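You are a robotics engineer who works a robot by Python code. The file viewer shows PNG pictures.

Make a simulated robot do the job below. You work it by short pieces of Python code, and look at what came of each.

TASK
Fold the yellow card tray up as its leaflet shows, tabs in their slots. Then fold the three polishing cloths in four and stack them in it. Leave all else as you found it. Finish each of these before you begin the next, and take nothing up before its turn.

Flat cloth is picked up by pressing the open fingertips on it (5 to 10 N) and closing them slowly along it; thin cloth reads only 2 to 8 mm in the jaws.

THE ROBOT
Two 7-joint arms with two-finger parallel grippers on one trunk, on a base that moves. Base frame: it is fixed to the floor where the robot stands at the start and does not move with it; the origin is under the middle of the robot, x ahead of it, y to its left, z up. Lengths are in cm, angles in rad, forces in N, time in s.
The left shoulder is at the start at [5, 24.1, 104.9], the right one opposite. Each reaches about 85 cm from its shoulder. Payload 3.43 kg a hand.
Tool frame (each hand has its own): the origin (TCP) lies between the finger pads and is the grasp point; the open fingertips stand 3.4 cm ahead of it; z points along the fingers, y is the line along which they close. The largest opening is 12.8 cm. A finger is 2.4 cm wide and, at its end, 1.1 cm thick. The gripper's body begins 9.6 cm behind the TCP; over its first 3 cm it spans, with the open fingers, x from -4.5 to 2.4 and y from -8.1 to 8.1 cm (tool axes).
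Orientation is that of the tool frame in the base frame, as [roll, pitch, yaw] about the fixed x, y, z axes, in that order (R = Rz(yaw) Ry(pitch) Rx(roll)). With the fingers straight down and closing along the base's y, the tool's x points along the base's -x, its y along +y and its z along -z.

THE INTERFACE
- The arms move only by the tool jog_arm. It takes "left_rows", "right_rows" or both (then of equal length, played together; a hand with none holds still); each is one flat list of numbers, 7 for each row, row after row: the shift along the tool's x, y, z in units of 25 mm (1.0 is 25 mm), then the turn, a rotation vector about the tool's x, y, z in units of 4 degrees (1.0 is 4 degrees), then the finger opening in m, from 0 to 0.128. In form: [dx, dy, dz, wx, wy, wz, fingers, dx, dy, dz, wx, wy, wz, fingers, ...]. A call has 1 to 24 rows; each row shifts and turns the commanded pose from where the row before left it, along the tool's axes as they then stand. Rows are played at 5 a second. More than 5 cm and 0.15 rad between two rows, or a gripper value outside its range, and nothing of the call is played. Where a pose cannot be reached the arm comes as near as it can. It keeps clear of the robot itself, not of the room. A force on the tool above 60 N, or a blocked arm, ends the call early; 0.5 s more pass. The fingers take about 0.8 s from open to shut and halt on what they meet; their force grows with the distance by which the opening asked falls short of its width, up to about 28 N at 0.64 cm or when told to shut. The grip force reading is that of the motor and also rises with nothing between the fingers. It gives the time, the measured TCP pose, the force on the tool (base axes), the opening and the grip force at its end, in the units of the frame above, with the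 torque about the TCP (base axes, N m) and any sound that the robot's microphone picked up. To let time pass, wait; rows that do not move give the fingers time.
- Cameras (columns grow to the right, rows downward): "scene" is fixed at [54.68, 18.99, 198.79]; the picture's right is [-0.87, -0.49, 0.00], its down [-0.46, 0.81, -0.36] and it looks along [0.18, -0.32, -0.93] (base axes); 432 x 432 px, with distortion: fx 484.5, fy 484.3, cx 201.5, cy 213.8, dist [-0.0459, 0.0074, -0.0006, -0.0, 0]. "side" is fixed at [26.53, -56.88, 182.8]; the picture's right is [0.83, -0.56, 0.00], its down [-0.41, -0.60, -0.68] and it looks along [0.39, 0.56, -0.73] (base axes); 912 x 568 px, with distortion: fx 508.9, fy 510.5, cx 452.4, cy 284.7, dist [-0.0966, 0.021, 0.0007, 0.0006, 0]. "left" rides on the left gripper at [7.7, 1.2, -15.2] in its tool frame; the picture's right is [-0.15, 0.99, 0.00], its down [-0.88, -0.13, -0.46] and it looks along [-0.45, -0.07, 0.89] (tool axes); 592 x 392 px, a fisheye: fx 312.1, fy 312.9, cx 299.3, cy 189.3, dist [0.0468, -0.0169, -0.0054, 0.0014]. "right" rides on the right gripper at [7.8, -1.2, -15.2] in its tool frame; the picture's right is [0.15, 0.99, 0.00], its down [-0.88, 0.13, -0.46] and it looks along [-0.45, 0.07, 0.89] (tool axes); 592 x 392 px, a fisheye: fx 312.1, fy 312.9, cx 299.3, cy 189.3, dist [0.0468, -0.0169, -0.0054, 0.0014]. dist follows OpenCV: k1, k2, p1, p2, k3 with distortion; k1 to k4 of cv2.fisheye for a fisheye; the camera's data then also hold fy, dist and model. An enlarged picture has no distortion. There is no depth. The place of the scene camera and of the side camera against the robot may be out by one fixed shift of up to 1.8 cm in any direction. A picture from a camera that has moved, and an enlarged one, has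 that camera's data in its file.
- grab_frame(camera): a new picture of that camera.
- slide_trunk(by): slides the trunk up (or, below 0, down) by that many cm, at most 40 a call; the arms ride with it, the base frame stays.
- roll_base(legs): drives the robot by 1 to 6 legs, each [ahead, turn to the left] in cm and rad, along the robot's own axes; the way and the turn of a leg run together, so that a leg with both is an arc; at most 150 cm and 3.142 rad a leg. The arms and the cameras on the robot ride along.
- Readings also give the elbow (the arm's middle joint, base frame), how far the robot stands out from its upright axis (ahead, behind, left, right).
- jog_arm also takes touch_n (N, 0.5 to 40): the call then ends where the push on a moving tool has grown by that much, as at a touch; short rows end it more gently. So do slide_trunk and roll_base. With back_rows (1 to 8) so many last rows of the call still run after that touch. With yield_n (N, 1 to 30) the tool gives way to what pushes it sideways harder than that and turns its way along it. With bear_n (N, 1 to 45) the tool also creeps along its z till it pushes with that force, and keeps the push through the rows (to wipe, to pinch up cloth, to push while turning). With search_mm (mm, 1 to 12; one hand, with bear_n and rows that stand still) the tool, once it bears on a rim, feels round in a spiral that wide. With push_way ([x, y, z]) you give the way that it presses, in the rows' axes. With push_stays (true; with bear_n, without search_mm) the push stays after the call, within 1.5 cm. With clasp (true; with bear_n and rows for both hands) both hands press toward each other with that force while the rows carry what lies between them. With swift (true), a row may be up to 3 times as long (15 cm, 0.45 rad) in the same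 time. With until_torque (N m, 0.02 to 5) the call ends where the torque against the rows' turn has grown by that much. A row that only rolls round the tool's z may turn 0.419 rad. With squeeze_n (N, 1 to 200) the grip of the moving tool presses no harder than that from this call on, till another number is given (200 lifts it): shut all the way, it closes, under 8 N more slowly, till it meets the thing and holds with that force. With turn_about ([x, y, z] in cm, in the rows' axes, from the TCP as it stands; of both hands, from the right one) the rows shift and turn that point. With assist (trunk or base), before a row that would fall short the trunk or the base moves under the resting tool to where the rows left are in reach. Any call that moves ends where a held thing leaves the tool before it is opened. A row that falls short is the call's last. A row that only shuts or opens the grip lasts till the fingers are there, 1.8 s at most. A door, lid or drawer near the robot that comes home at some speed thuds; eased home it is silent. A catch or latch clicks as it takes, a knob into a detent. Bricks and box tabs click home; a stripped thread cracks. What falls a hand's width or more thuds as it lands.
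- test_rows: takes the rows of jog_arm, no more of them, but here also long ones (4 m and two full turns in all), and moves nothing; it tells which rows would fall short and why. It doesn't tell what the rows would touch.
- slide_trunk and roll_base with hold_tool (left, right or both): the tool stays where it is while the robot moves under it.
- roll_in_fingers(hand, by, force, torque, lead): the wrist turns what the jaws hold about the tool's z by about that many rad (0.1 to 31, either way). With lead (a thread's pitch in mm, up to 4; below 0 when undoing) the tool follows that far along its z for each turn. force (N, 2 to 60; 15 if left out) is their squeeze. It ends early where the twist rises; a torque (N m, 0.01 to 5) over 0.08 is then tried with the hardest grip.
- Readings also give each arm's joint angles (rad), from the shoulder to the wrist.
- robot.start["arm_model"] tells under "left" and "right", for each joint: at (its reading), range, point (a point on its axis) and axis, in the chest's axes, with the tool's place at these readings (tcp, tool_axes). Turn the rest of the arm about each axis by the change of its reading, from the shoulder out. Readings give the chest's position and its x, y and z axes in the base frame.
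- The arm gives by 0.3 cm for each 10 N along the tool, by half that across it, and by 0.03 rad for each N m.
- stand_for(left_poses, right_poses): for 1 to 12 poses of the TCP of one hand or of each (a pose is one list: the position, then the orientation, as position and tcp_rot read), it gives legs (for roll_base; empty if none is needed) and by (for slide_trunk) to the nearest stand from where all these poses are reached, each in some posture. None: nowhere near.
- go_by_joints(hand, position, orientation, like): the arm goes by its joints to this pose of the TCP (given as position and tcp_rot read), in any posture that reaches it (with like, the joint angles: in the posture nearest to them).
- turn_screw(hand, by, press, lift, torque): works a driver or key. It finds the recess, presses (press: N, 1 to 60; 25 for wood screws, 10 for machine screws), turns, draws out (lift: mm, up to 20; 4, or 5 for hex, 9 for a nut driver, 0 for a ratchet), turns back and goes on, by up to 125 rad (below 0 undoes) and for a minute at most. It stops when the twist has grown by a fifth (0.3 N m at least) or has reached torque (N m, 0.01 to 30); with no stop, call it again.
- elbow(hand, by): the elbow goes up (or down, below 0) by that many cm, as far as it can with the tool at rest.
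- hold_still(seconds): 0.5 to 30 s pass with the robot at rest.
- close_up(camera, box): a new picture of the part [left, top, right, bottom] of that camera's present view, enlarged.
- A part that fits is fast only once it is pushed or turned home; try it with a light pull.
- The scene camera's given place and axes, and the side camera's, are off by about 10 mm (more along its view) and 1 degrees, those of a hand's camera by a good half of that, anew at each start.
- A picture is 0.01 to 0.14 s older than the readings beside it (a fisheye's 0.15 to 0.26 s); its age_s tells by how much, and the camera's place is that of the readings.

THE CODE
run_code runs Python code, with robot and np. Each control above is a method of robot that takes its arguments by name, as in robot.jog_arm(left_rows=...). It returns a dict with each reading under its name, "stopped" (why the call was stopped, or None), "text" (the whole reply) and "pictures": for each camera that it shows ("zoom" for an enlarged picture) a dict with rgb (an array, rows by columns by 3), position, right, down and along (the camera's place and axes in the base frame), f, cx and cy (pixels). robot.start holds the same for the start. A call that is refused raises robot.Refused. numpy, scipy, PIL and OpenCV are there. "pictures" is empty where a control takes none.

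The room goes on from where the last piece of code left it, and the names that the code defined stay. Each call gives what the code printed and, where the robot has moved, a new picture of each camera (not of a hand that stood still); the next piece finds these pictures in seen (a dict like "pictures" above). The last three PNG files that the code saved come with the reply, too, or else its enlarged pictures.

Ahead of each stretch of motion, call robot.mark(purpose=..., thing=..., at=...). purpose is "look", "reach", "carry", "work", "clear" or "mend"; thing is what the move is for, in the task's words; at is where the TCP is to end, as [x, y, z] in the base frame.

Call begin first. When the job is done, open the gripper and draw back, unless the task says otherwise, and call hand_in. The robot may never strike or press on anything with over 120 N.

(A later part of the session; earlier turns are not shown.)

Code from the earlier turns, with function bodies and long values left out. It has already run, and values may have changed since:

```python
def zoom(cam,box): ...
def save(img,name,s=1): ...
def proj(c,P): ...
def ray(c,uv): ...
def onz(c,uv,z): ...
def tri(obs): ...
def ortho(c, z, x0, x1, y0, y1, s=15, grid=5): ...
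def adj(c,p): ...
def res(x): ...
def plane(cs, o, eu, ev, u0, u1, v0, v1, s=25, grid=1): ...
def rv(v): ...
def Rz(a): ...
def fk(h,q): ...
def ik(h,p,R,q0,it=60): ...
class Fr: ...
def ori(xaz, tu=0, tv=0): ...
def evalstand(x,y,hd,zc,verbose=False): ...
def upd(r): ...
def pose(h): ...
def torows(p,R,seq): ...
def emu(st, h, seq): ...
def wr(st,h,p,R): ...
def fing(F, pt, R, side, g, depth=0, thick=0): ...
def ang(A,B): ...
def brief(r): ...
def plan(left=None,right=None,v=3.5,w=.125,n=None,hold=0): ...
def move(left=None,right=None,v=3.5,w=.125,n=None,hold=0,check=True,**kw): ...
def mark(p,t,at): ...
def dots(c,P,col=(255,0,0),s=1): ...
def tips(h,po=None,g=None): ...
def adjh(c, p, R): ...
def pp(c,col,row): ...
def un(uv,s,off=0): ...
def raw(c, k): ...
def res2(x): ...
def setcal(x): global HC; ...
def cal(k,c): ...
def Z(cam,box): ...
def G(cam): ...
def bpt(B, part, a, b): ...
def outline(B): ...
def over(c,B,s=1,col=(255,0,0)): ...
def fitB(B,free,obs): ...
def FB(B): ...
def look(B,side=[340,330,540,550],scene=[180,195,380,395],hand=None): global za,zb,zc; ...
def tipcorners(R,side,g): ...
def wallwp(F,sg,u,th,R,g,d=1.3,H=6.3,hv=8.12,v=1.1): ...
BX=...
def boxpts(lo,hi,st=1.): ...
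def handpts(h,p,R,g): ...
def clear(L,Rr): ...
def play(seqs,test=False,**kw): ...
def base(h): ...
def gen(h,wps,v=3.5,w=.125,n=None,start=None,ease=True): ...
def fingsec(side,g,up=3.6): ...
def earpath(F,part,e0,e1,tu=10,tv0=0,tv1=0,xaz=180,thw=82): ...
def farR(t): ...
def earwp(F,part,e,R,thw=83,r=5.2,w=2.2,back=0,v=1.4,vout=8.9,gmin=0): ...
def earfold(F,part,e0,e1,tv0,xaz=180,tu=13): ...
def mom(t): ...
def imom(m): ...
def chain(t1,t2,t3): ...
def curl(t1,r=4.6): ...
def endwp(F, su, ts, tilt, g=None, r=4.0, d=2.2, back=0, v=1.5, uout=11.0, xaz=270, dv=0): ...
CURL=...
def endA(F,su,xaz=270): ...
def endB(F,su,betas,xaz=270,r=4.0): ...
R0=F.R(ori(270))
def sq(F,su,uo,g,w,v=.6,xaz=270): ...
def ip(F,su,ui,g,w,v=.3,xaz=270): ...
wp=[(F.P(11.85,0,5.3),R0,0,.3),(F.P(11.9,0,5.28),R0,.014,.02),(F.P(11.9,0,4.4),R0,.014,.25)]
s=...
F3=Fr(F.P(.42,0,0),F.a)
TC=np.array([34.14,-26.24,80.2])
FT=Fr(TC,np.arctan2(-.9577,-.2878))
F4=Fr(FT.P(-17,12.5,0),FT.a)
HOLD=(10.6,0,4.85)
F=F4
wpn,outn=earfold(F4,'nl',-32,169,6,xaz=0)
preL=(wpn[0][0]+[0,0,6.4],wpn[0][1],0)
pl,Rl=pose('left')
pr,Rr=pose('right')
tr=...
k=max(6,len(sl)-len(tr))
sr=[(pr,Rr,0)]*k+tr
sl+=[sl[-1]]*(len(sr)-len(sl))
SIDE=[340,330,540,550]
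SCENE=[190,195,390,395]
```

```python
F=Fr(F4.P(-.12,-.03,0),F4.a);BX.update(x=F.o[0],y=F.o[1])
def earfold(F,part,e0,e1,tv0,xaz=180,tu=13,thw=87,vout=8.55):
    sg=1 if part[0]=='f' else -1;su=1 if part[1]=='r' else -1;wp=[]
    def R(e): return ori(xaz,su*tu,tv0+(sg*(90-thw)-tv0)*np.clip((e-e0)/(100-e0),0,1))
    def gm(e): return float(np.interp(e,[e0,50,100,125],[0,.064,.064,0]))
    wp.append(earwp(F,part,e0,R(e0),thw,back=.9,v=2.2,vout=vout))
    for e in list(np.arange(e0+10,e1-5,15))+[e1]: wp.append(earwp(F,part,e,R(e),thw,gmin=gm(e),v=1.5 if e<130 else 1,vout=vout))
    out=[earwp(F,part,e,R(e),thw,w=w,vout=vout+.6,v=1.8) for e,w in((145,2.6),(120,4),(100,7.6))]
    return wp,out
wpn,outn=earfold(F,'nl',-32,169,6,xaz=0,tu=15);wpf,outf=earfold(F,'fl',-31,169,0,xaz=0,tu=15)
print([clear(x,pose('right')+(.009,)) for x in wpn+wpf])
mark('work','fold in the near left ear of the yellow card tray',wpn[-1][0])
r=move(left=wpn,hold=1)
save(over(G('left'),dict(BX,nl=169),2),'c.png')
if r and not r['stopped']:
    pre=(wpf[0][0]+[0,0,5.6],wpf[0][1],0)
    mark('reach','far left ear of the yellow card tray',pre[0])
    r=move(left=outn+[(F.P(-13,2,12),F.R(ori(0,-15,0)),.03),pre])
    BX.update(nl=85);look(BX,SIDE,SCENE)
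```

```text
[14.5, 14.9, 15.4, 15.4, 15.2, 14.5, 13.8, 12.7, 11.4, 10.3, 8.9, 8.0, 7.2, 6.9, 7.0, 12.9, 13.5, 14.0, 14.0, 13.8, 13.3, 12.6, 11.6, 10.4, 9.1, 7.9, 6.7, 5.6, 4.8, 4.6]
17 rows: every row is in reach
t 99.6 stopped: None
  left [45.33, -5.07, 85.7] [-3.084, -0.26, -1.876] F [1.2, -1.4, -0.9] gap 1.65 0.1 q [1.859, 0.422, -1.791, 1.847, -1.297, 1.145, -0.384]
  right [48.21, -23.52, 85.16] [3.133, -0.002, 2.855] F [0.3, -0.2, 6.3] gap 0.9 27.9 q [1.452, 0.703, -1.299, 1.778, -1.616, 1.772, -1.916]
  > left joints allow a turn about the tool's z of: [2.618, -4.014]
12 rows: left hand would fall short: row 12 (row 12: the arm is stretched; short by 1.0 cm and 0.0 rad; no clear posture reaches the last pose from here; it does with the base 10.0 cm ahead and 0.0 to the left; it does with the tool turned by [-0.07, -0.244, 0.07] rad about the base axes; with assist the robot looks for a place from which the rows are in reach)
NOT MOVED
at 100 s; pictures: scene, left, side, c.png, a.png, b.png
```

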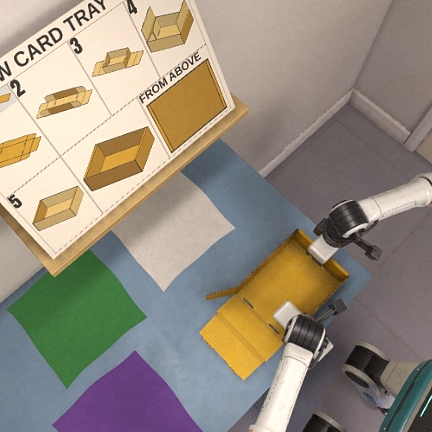

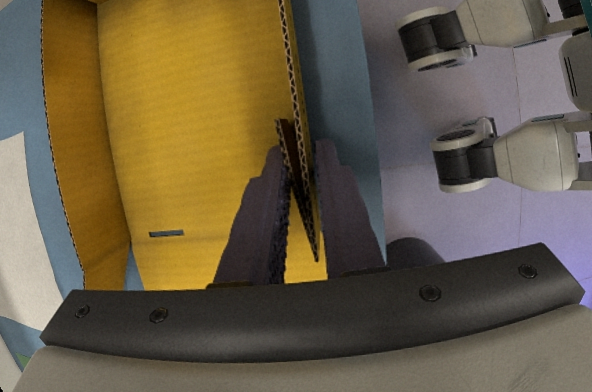

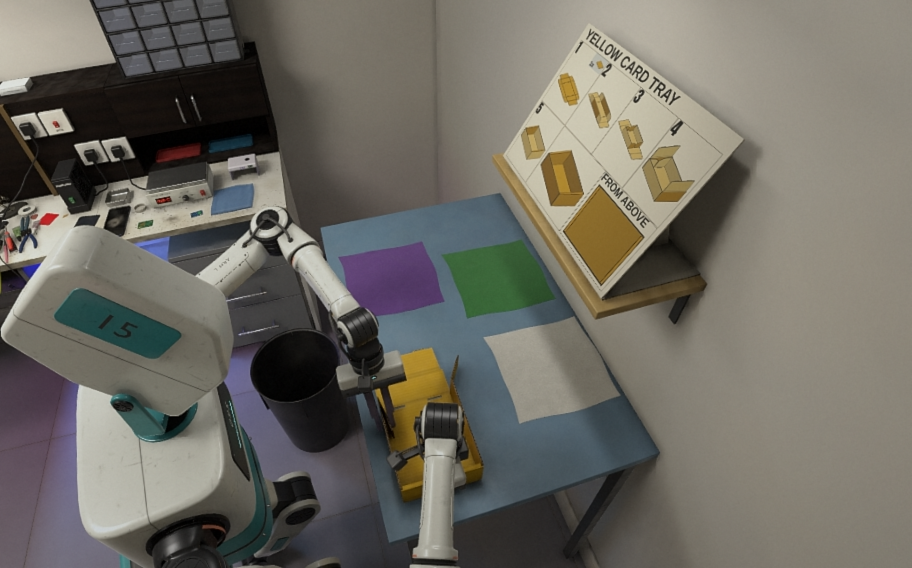

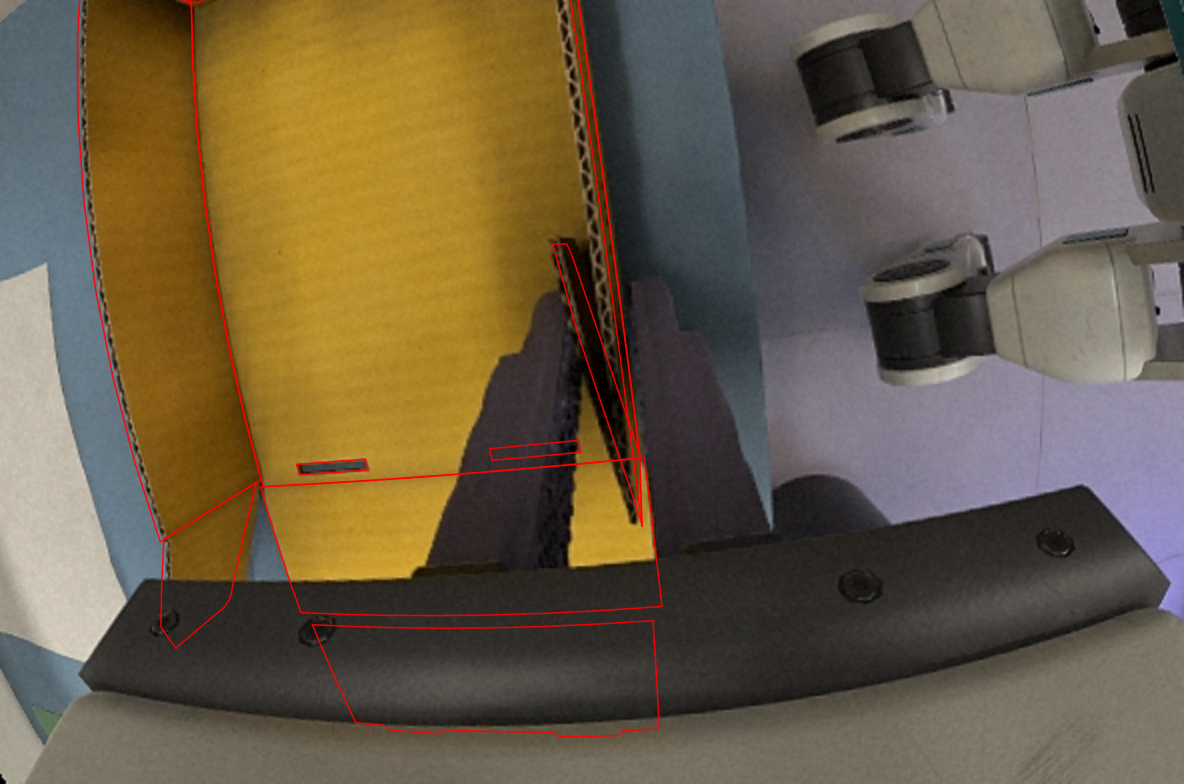

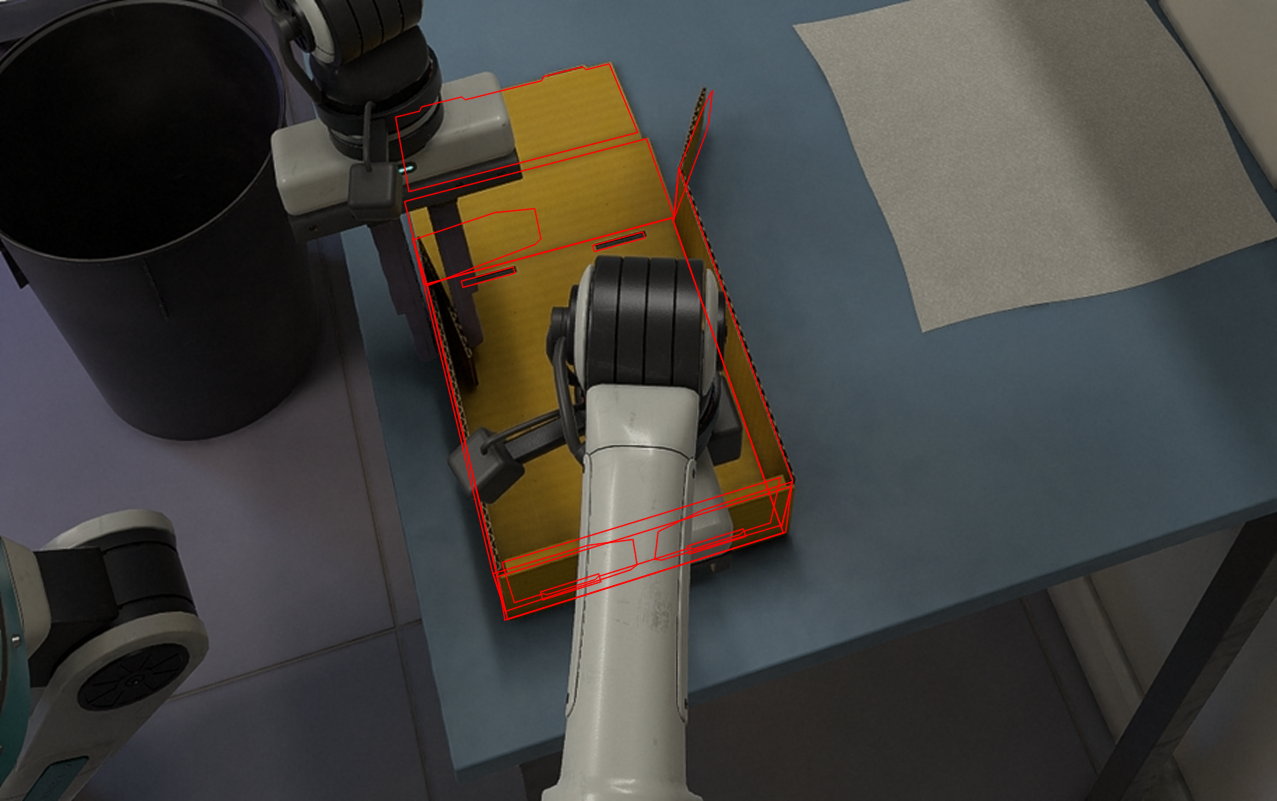

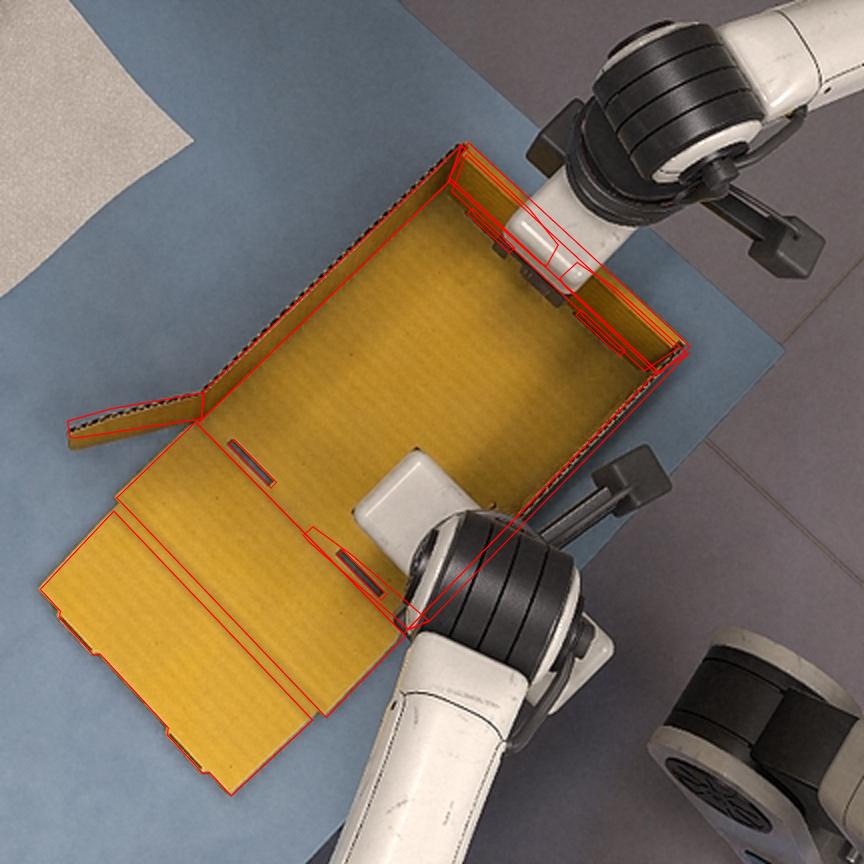

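```python
wpf,outf=earfold(F,'fl',-29,169,-15,xaz=0,tu=13)
pre=(wpf[0][0]+[0,0,5.2],wpf[0][1],0)
seq=outn+[(F.P(-13,2,12),F.R(ori(0,-14,-9)),.03),pre]
if play(plan(left=seq+wpf),test=True):
    r=move(left=seq)
    save(over(G('left'),BX,2),'c.png')
    mark('work','fold in the far left ear of the yellow card tray',wpf[-1][0])
    r=move(left=wpf,hold=1)
    look(dict(BX,fl=169),SIDE,SCENE)
```

```text
27 rows: every row is in reach
12 rows: every row is in reach
t 102.4 stopped: None
  left [68.05, -3.91, 90.83] [-2.882, -0.225, -1.925] F [-1.4, -2.1, 1.2] gap 0.0 21.9 q [1.785, 0.222, -1.714, 0.967, -1.276, 1.278, -1.047]
  right [48.2, -23.45, 85.16] [3.131, -0.002, 2.852] F [-0.3, 2.5, 4.0] gap 0.9 27.9 q [1.45, 0.703, -1.299, 1.78, -1.616, 1.77, -1.913]
  > left joints allow a turn about the tool's z of: [1.92, -4.189]
18 rows: every row is in reach
t 106.0 stopped: None
  left [60.47, -9.73, 85.56] [3.093, -0.223, -1.845] F [-0.3, -0.7, -0.3] gap 1.59 0.1 q [1.709, -0.003, -1.745, 0.796, -1.141, 1.454, -0.962]
  right [48.15, -23.51, 85.16] [3.133, -0.002, 2.852] F [-3.2, -0.8, 4.9] gap 0.9 28.0 q [1.452, 0.703, -1.299, 1.78, -1.614, 1.773, -1.913]
  > left joints allow a turn about the tool's z of: [1.92, -4.189]
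at 106 s; pictures: scene, left, side, c.png, a.png, b.png
```

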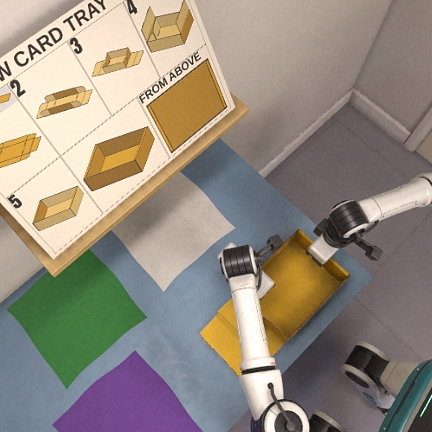

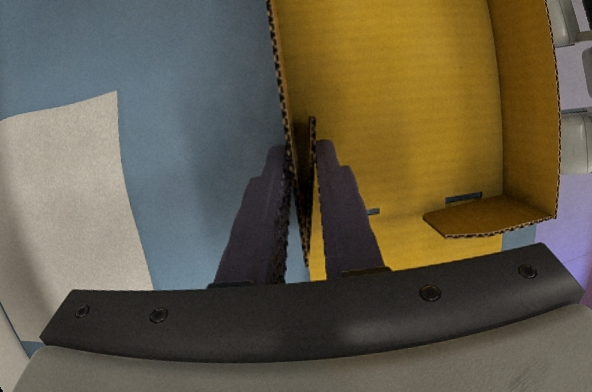

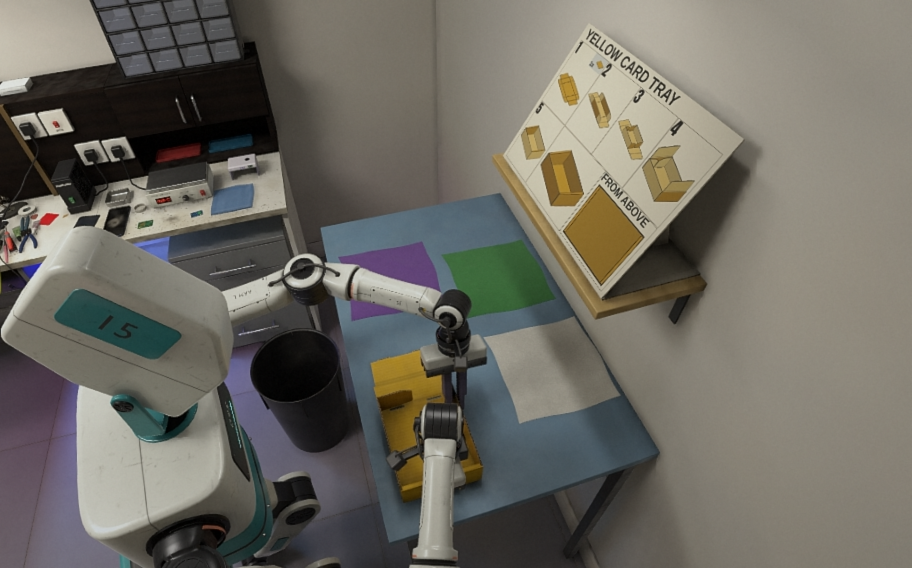

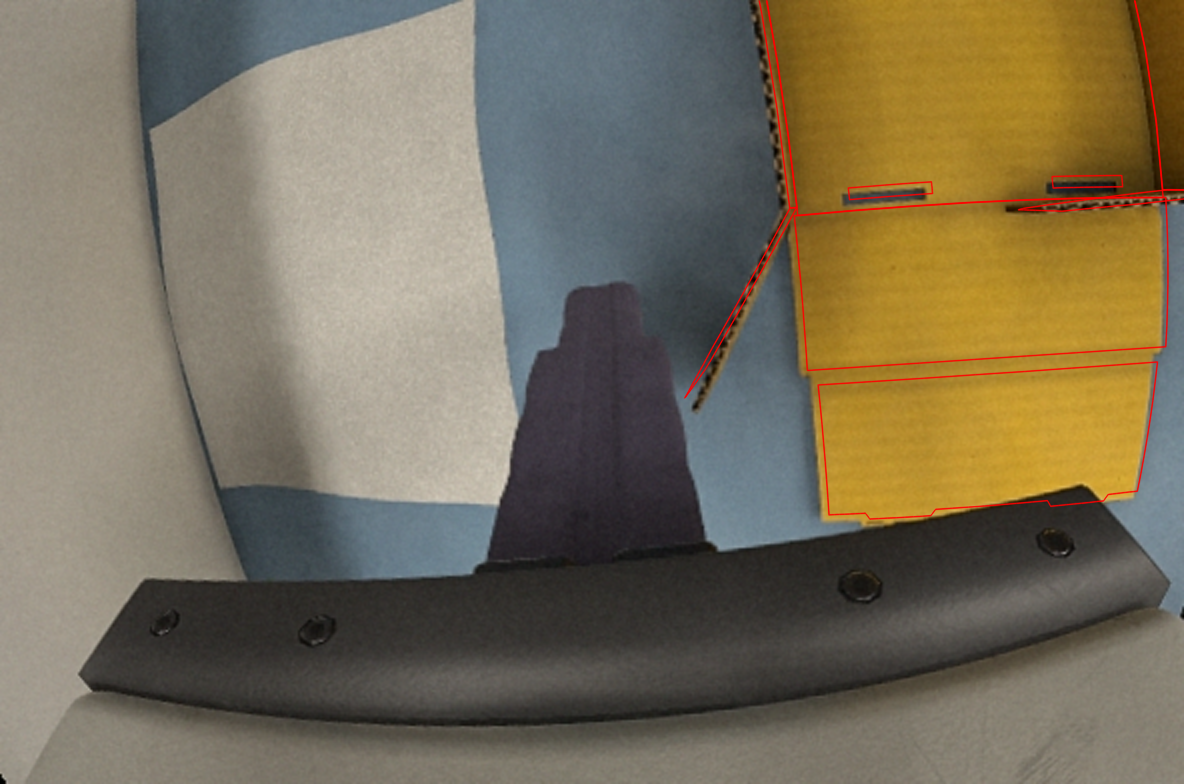

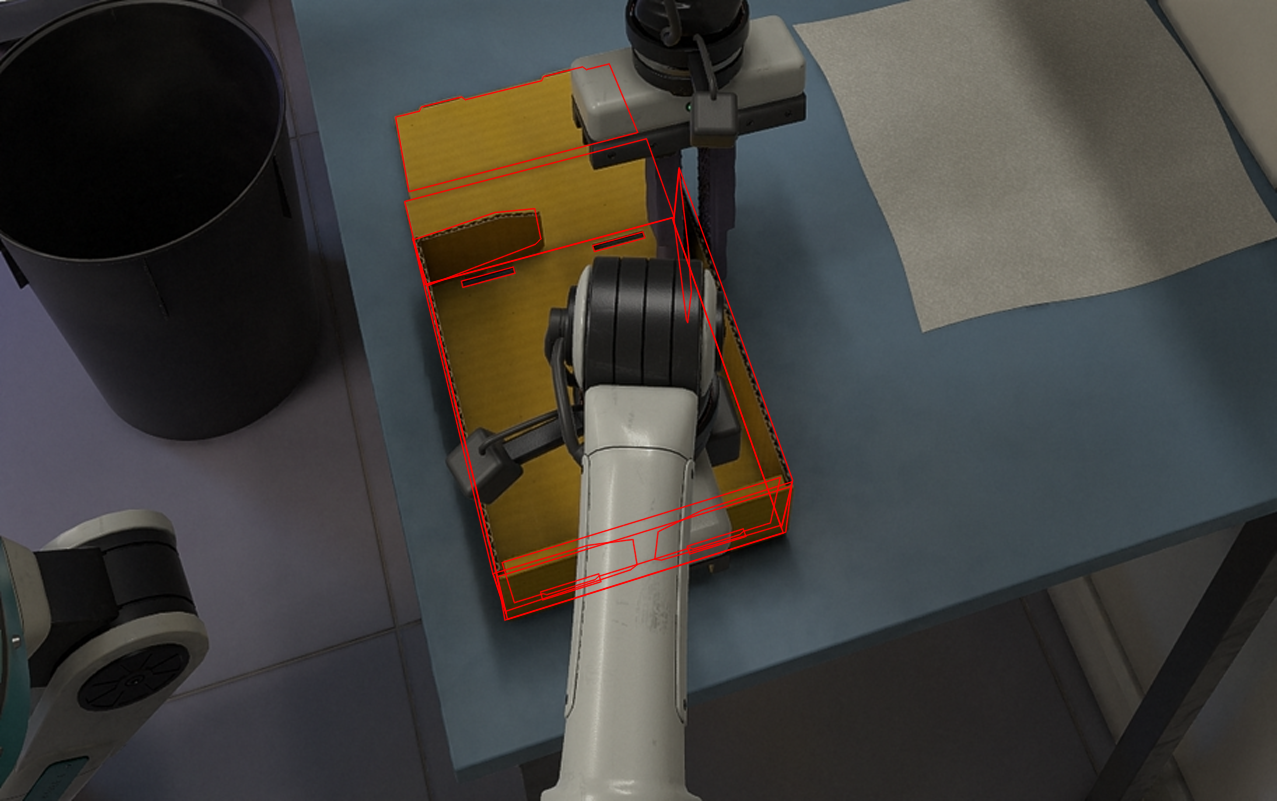

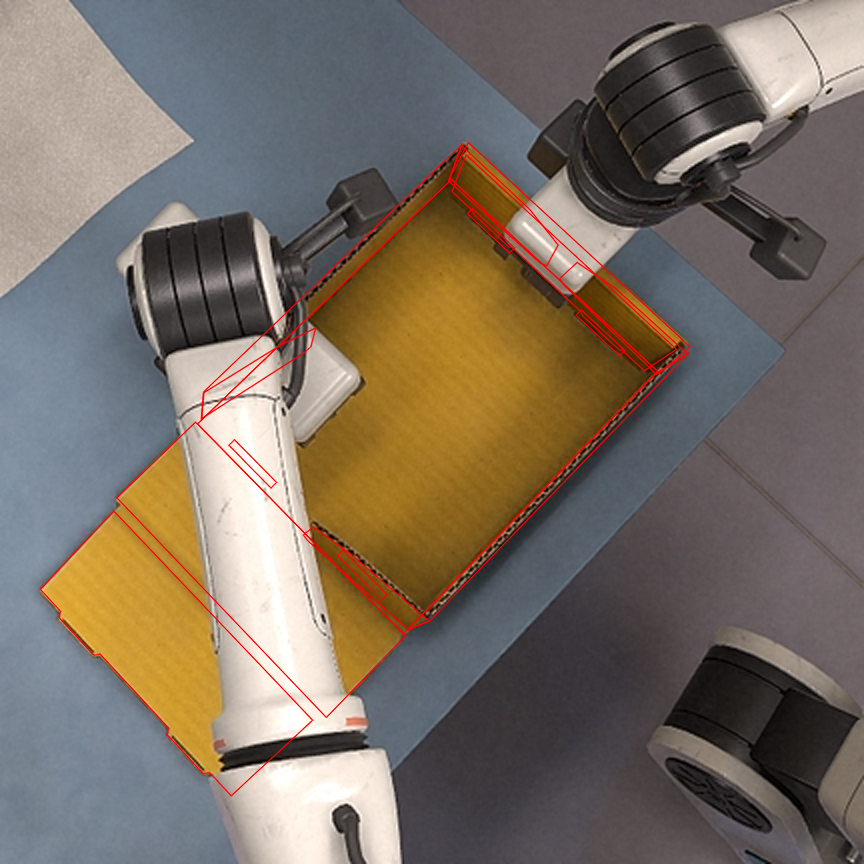

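```python
LIFT=5.2;FU=Fr(F.o+[0,0,LIFT],F.a)
pre=endwp(FU,-1,(0,0,0),38,0);pre=(pre[0]+F.M@[-1.6,0,-.5],pre[1],0)
sl=gen('left',outf+[(F.P(-21,4,13),F.R(ori(320,-22,0)),.02),(pre[0]+F.M@[-2.8,0,4.5],pre[1],0),pre+(2,)])
hr=(F4.P(HOLD),F4.R(ori(270)),0);b0=base('right')+(0,)
up=gen('right',[(hr[0]+[0,0,LIFT+.1],hr[1],0)],v=1.2);k=len(sl)-len(up)-4
sr=[b0]*k+up+[up[-1]]*4
for a,b in zip(sl,sr):print(F.inv(tips('left',a[:2],a[2]*100)).min(0).round(1),round(b[0][2]-hr[0][2],1))
mark('reach','left end flap of the yellow card tray',pre[0])
if play({'left':sl,'right':sr},test=True): r=play({'left':sl,'right':sr})
BX.update(fl=86,nl=87);look(dict(BX,z=80.2+LIFT),SIDE,SCENE,hand='left')
```

```text
[-7.4  5.8  1.9] -0.0
[-8.9  4.4  2.5] -0.0
[-10.3   3.6   3.5] -0.0
[-11.1   3.6   5. ] -0.0
[-11.9   3.6   6.6] -0.0
[-13.4   3.5   7.4] -0.0
[-15.    3.3   7.7] -0.0
[-16.6   3.1   8. ] -0.0
[-18.1   2.9   8.4] -0.0
[-19.5   2.7   8.7] -0.0
[-20.8   2.5   9.1] -0.0
[-21.9   2.2   8.9] -0.0
[-22.8   1.7   8.5] 0.5
[-23.7   1.3   8.1] 1.6
[-24.6   0.8   7.7] 2.6
[-25.5   0.3   7.3] 3.7
[-26.3  -0.2   7. ] 4.8
[-27.2  -0.7   6.7] 5.3
[-27.7  -1.2   6.1] 5.3
[-26.6  -1.2   4.5] 5.3
[-25.6  -1.2   2.8] 5.3
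[-25.1  -1.2   2. ] 5.3
22 rows: every row is in reach
t 111.3 stopped: None
  left [58.91, 12.55, 84.83] [-2.477, 0.007, 2.847] F [0.4, -3.1, -1.1] gap 0.0 21.3 q [1.447, 0.836, -1.421, 1.328, -1.03, 1.405, -2.876]
  right [48.01, -23.5, 90.3] [3.133, 0.0, 2.854] F [-0.2, 2.3, -0.9] gap 0.9 28.0 q [1.618, 0.7, -1.349, 1.754, -1.485, 1.803, -1.904]
  > left joints allow a turn about the tool's z of: [0.175, -6.283]
  > right joints allow a turn about the tool's z of: [4.887, -1.047]
at 111 s; pictures: scene, right, left, side, a.png, b.png, c.png
```

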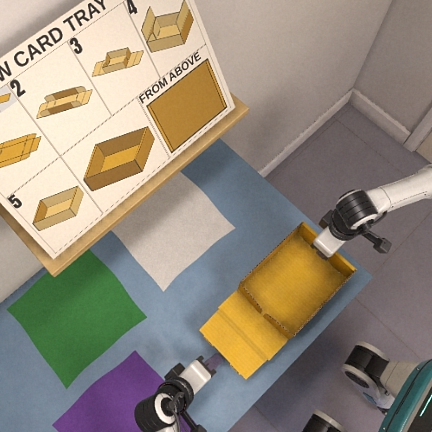

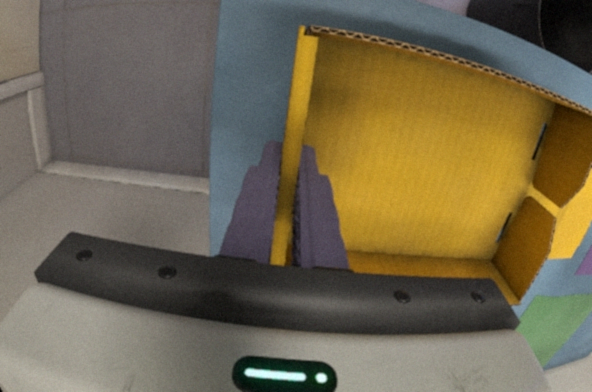

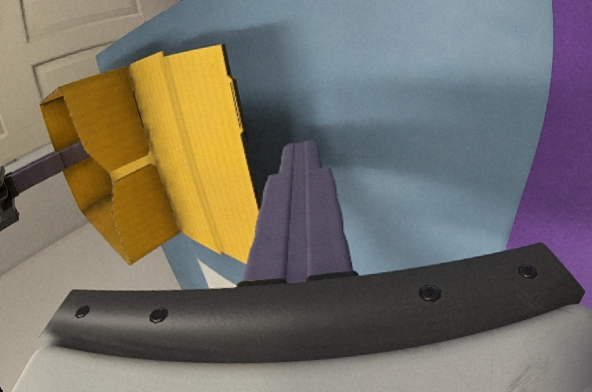

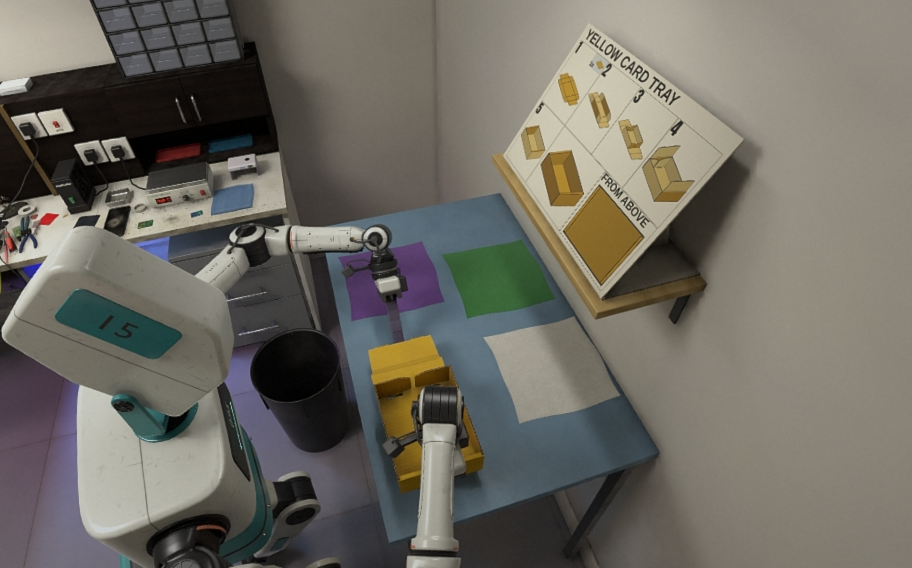

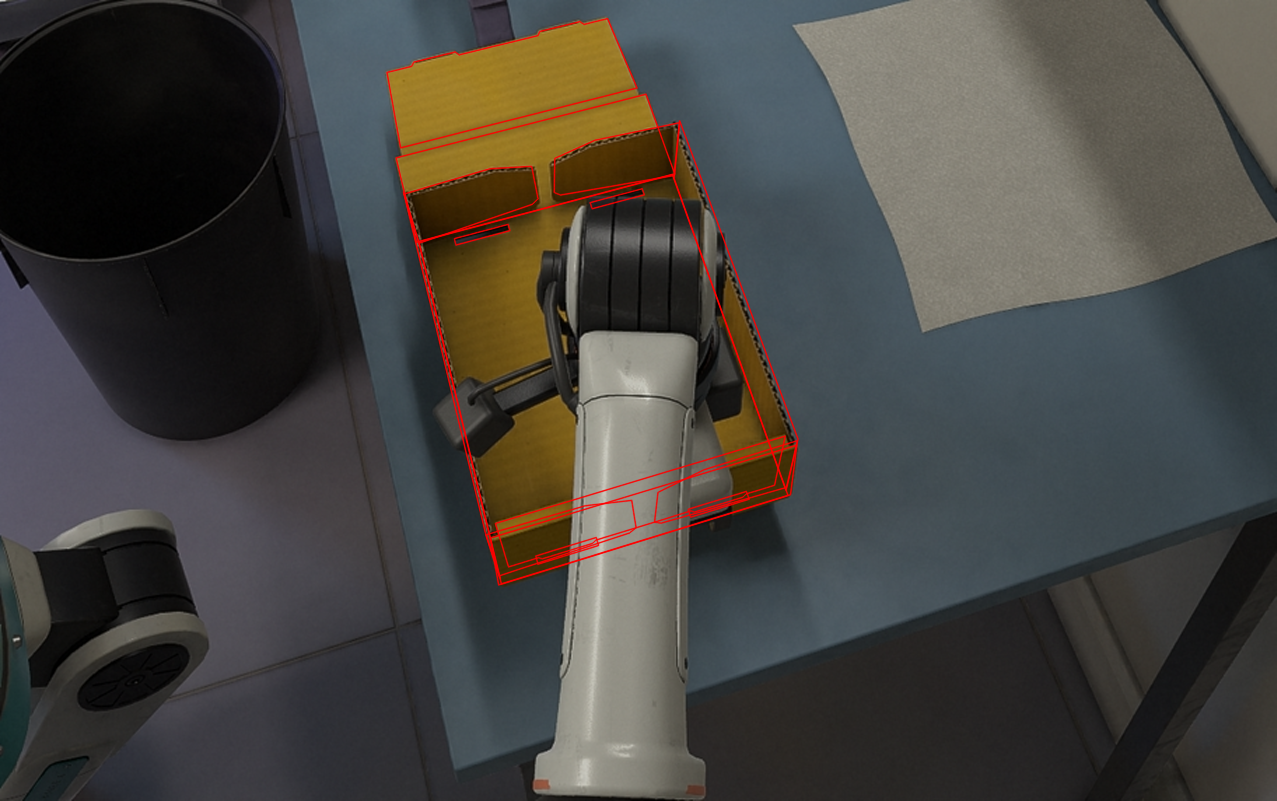

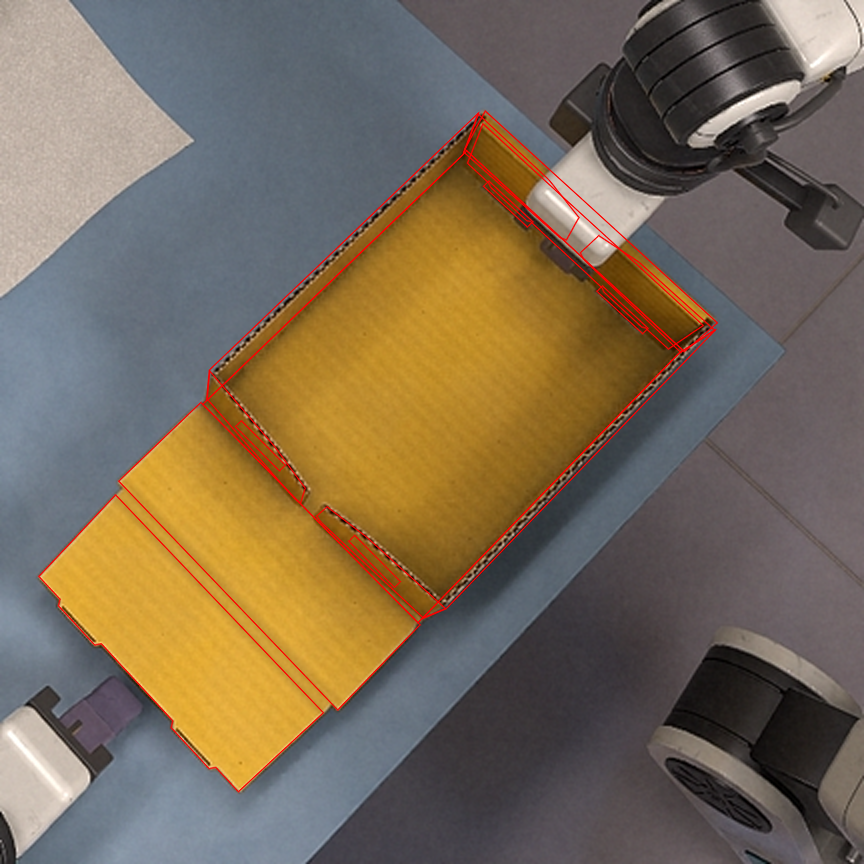

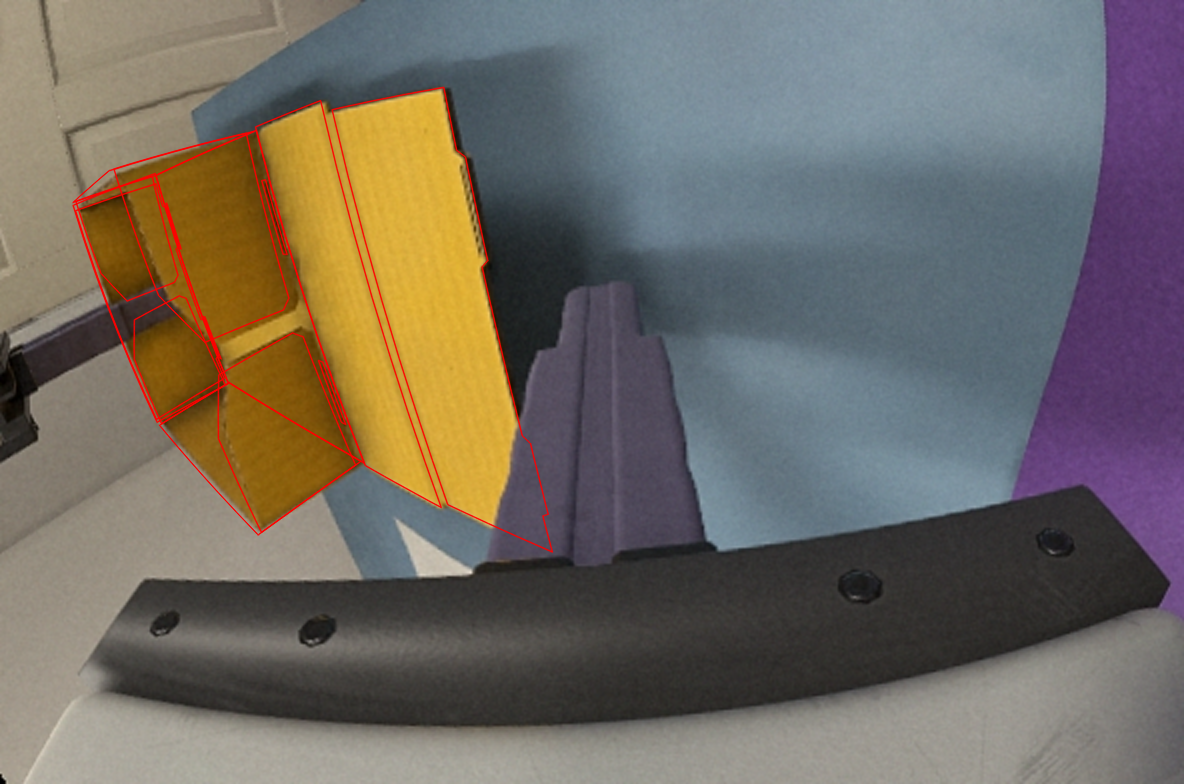

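```python
wa=endA(F,-1);zl_=[float(np.interp(ts[0],[0,40],[LIFT,0])) for ts in CURL]
sl=[(x[0]+[0,0,z],x[1],x[2]) for x,z in zip(wa,zl_)];sr=[(hr[0]+[0,0,z+.03],hr[1],0) for z in zl_]
p0,R0_=pose('left');sl=[((p0+sl[0][0])/2,sl[0][1],0)]+sl[:-1]+[((sl[-2][0]+sl[-1][0]*2)/3,sl[-1][1],sl[-1][2]),sl[-1]];sr=[sr[0]]+sr+[sr[-1]]
print([round(F.inv(tips('left',a[:2],a[2]*100))[:,2].min(),1) for a in sl],clear(sl[-1],sr[-1]))
mark('work','fold the left end of the yellow card tray up and over',sl[-1][0])
if play({'left':sl,'right':sr},test=True): r=play({'left':sl,'right':sr})
BX.update(l1=89,l2=38,l3=36,nl=90,fl=90);look(BX,SIDE,SCENE,hand='left')
```

```text
[np.float64(2.2), np.float64(2.5), np.float64(3.8), np.float64(5.2), np.float64(5.4), np.float64(5.5), np.float64(5.3), np.float64(5.9), np.float64(6.5), np.float64(6.5), np.float64(6.6), np.float64(6.6), np.float64(6.2), np.float64(5.5), np.float64(5.1), np.float64(4.9)] 9.2
16 rows: every row is in reach
t 114.9 stopped: None
  left [54.39, -2.3, 89.89] [-2.702, -0.004, 2.854] F [2.7, 0.3, 0.9] gap 7.77 0.0 q [1.663, 0.506, -1.504, 1.477, -1.194, 1.372, -2.344]
  right [47.9, -23.82, 85.16] [-3.14, -0.002, 2.852] F [-2.1, -0.6, -0.4] gap 0.87 27.3 q [1.587, 0.728, -1.468, 1.789, -1.534, 1.681, -1.908]
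  > left joints allow a turn about the tool's z of: [0.698, -5.934]
  > right joints allow a turn about the tool's z of: [4.887, -1.047]
at 115 s; pictures: scene, right, left, side, a.png, b.png, c.png
```

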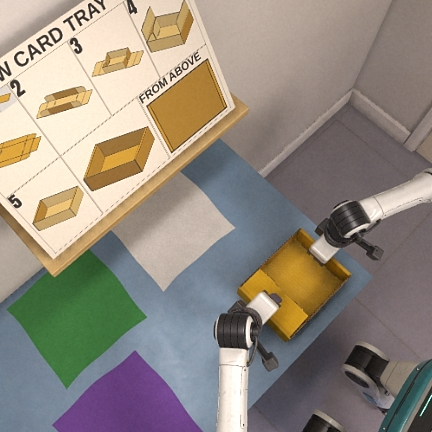

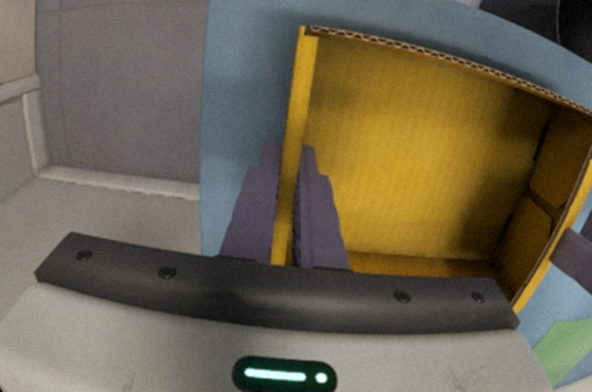

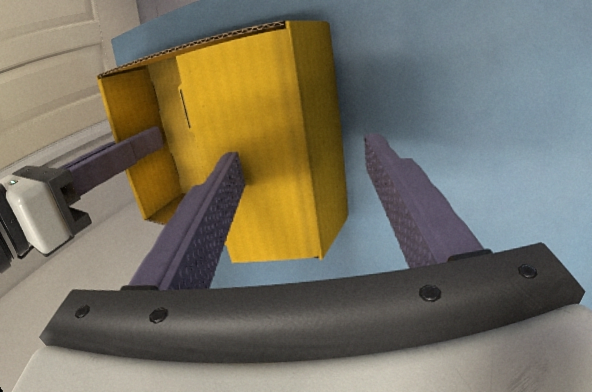

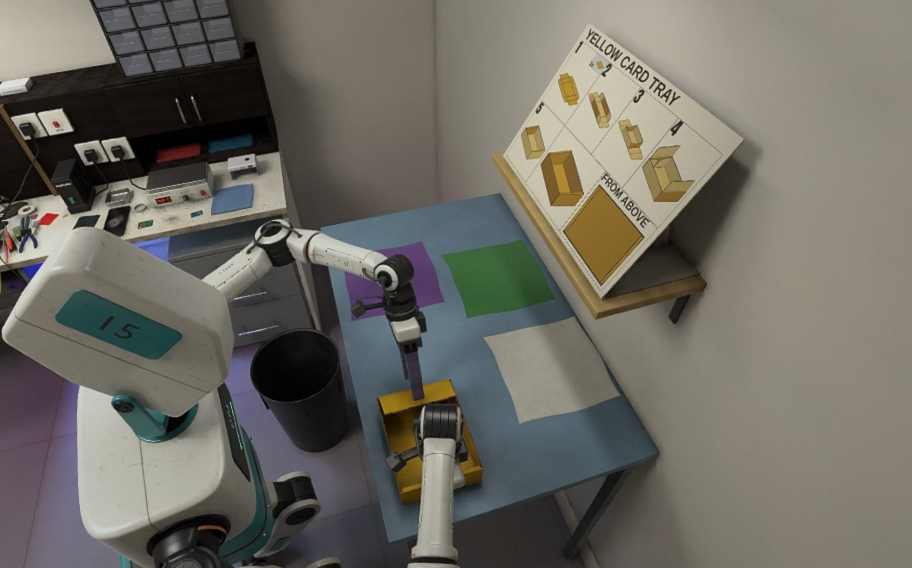

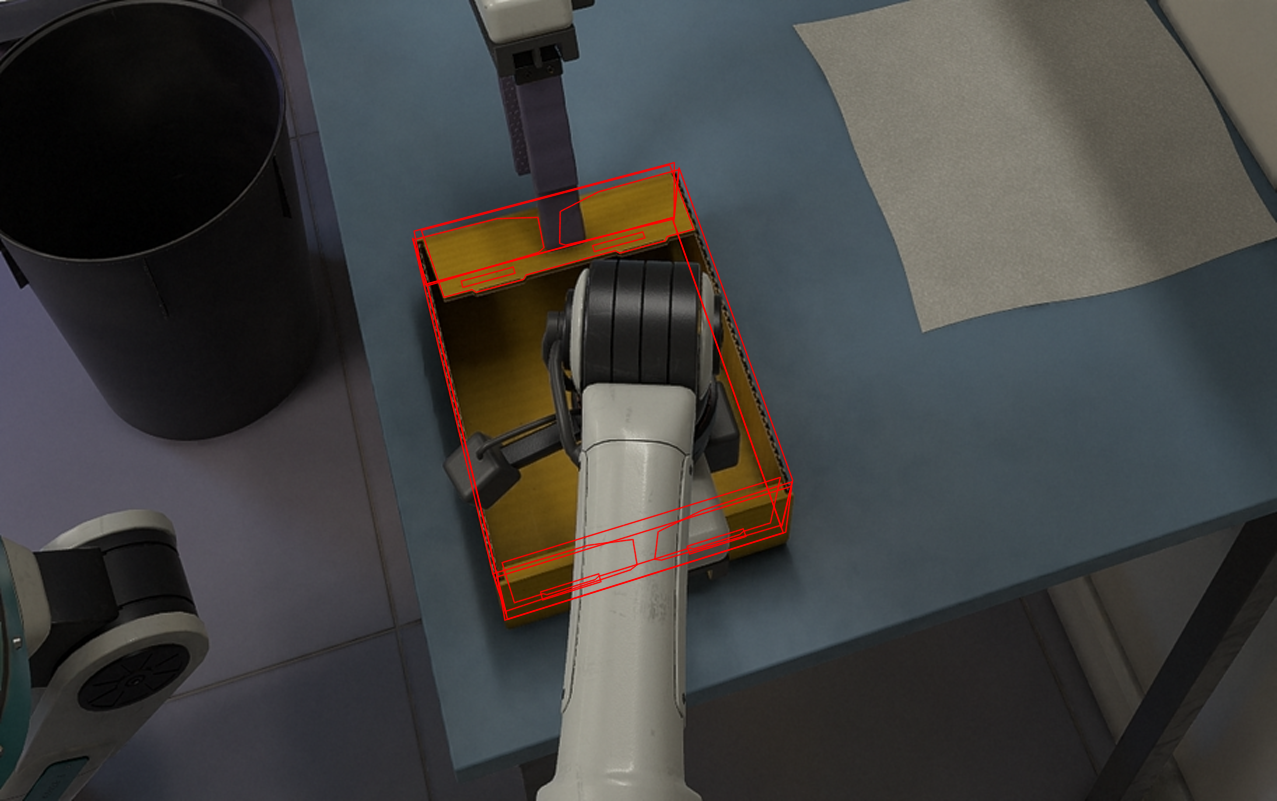

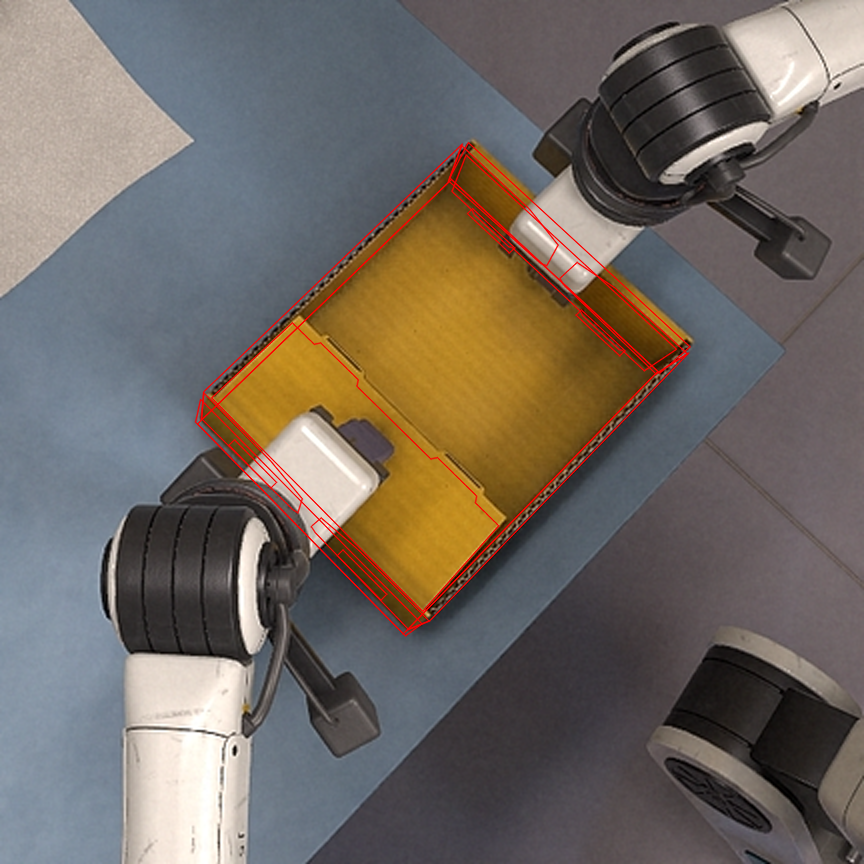

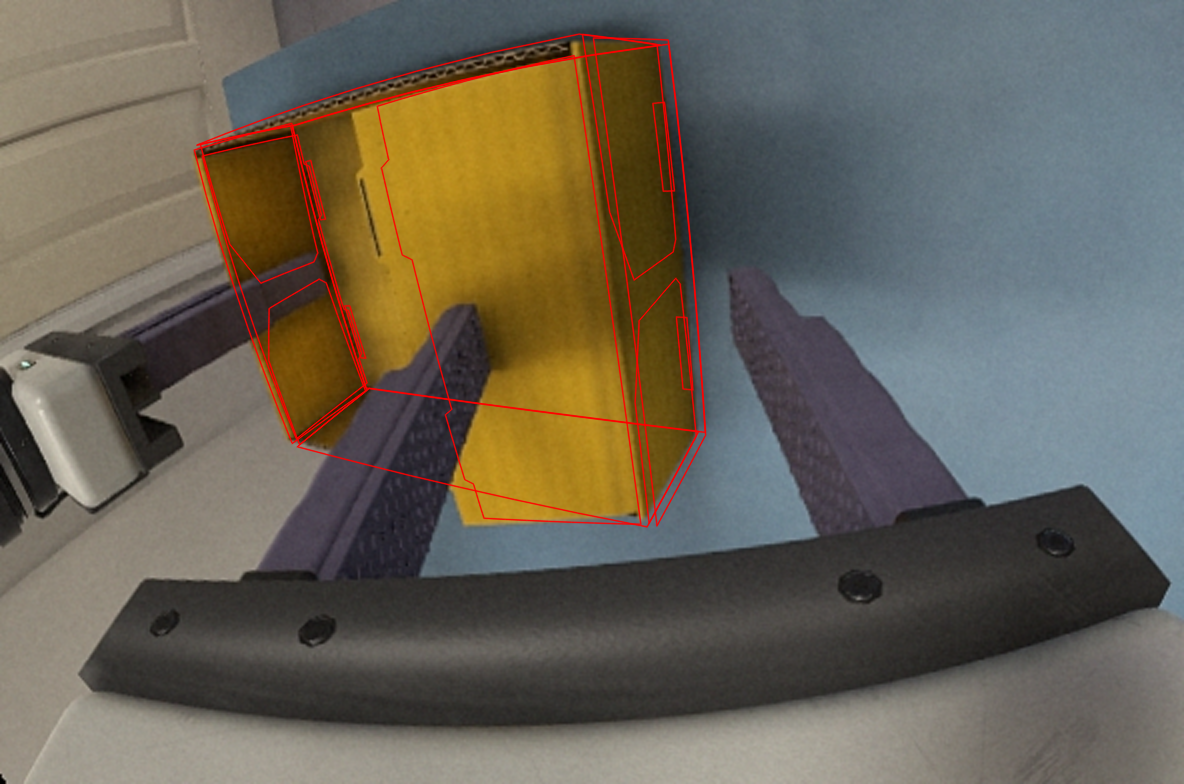

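```python
F5=Fr(F.P(.25,-.05,0),F.a);R5=F5.R(ori(270))
wp=[]
for b in [173,185,197,210,222,235,246]:
    tilt=float(np.interp(b,[165,185,210,235,246],[25,21,12,4,0]));uo=float(np.interp(b,[163,190,230,246],[13.6,11.5,11.45,11.6]));rr=float(np.interp(b,[175,235],[4.4,5.2]))
    wp.append(endwp(F5,-1,(90,(b-90)/2,(b-90)/2),tilt,None,r=rr,uout=uo,v=.8))
g=wp[-1][2];print(F5.inv(tips('left',wp[-1][:2],g*100)).round(2),g)
wp+=[ip(F5,-1,9.0,.032,1.25,.5),ip(F5,-1,11.3,.032,1.6,.3)]
print([clear(x,pose('right')+(.009,)) for x in wp])
mark('work','roll the left inner wall of the yellow card tray down',wp[-1][0])
r=move(left=wp,w=.07,hold=2)
print(F5.inv(tips('left')).round(2),F5.inv(pose('right')[0]))
BX.update(x=F5.o[0],y=F5.o[1],l1=90,l2=90,l3=90);look(BX,SIDE,SCENE,hand=('right',[430,80,592,320]))
```

```text
[[ -7.93   1.2    1.72]
 [ -7.93  -1.2    1.72]
 [-11.6    1.2    1.72]
 [-11.6   -1.2    1.72]] 0.03669587393964676
[8.7, 8.7, 7.3, 6.0, 5.2, 4.6, 4.1, 5.0, 7.3]
21 rows: every row is in reach
t 119.4 stopped: None
  left [54.33, -2.15, 85.31] [-3.115, -0.003, 2.84] F [-4.7, -18.7, 2.9] gap 3.51 8.6 q [1.752, 0.283, -1.705, 1.422, -1.367, 1.496, -2.201]
  right [48.05, -22.98, 85.16] [3.136, -0.002, 2.852] F [2.9, 18.2, -2.9] gap 0.9 27.9 q [1.583, 0.71, -1.47, 1.785, -1.534, 1.672, -1.895]
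  > left joints allow a turn about the tool's z of: [0.698, -5.585]
[[-10.16   1.15   1.75]
 [-10.18  -1.25   1.76]
 [-13.66   1.19   1.66]
 [-13.69  -1.21   1.67]] [ 9.74466459 -0.03673325  4.96      ]
at 119 s; pictures: scene, right, left, side, a.png, b.png, c.png
```

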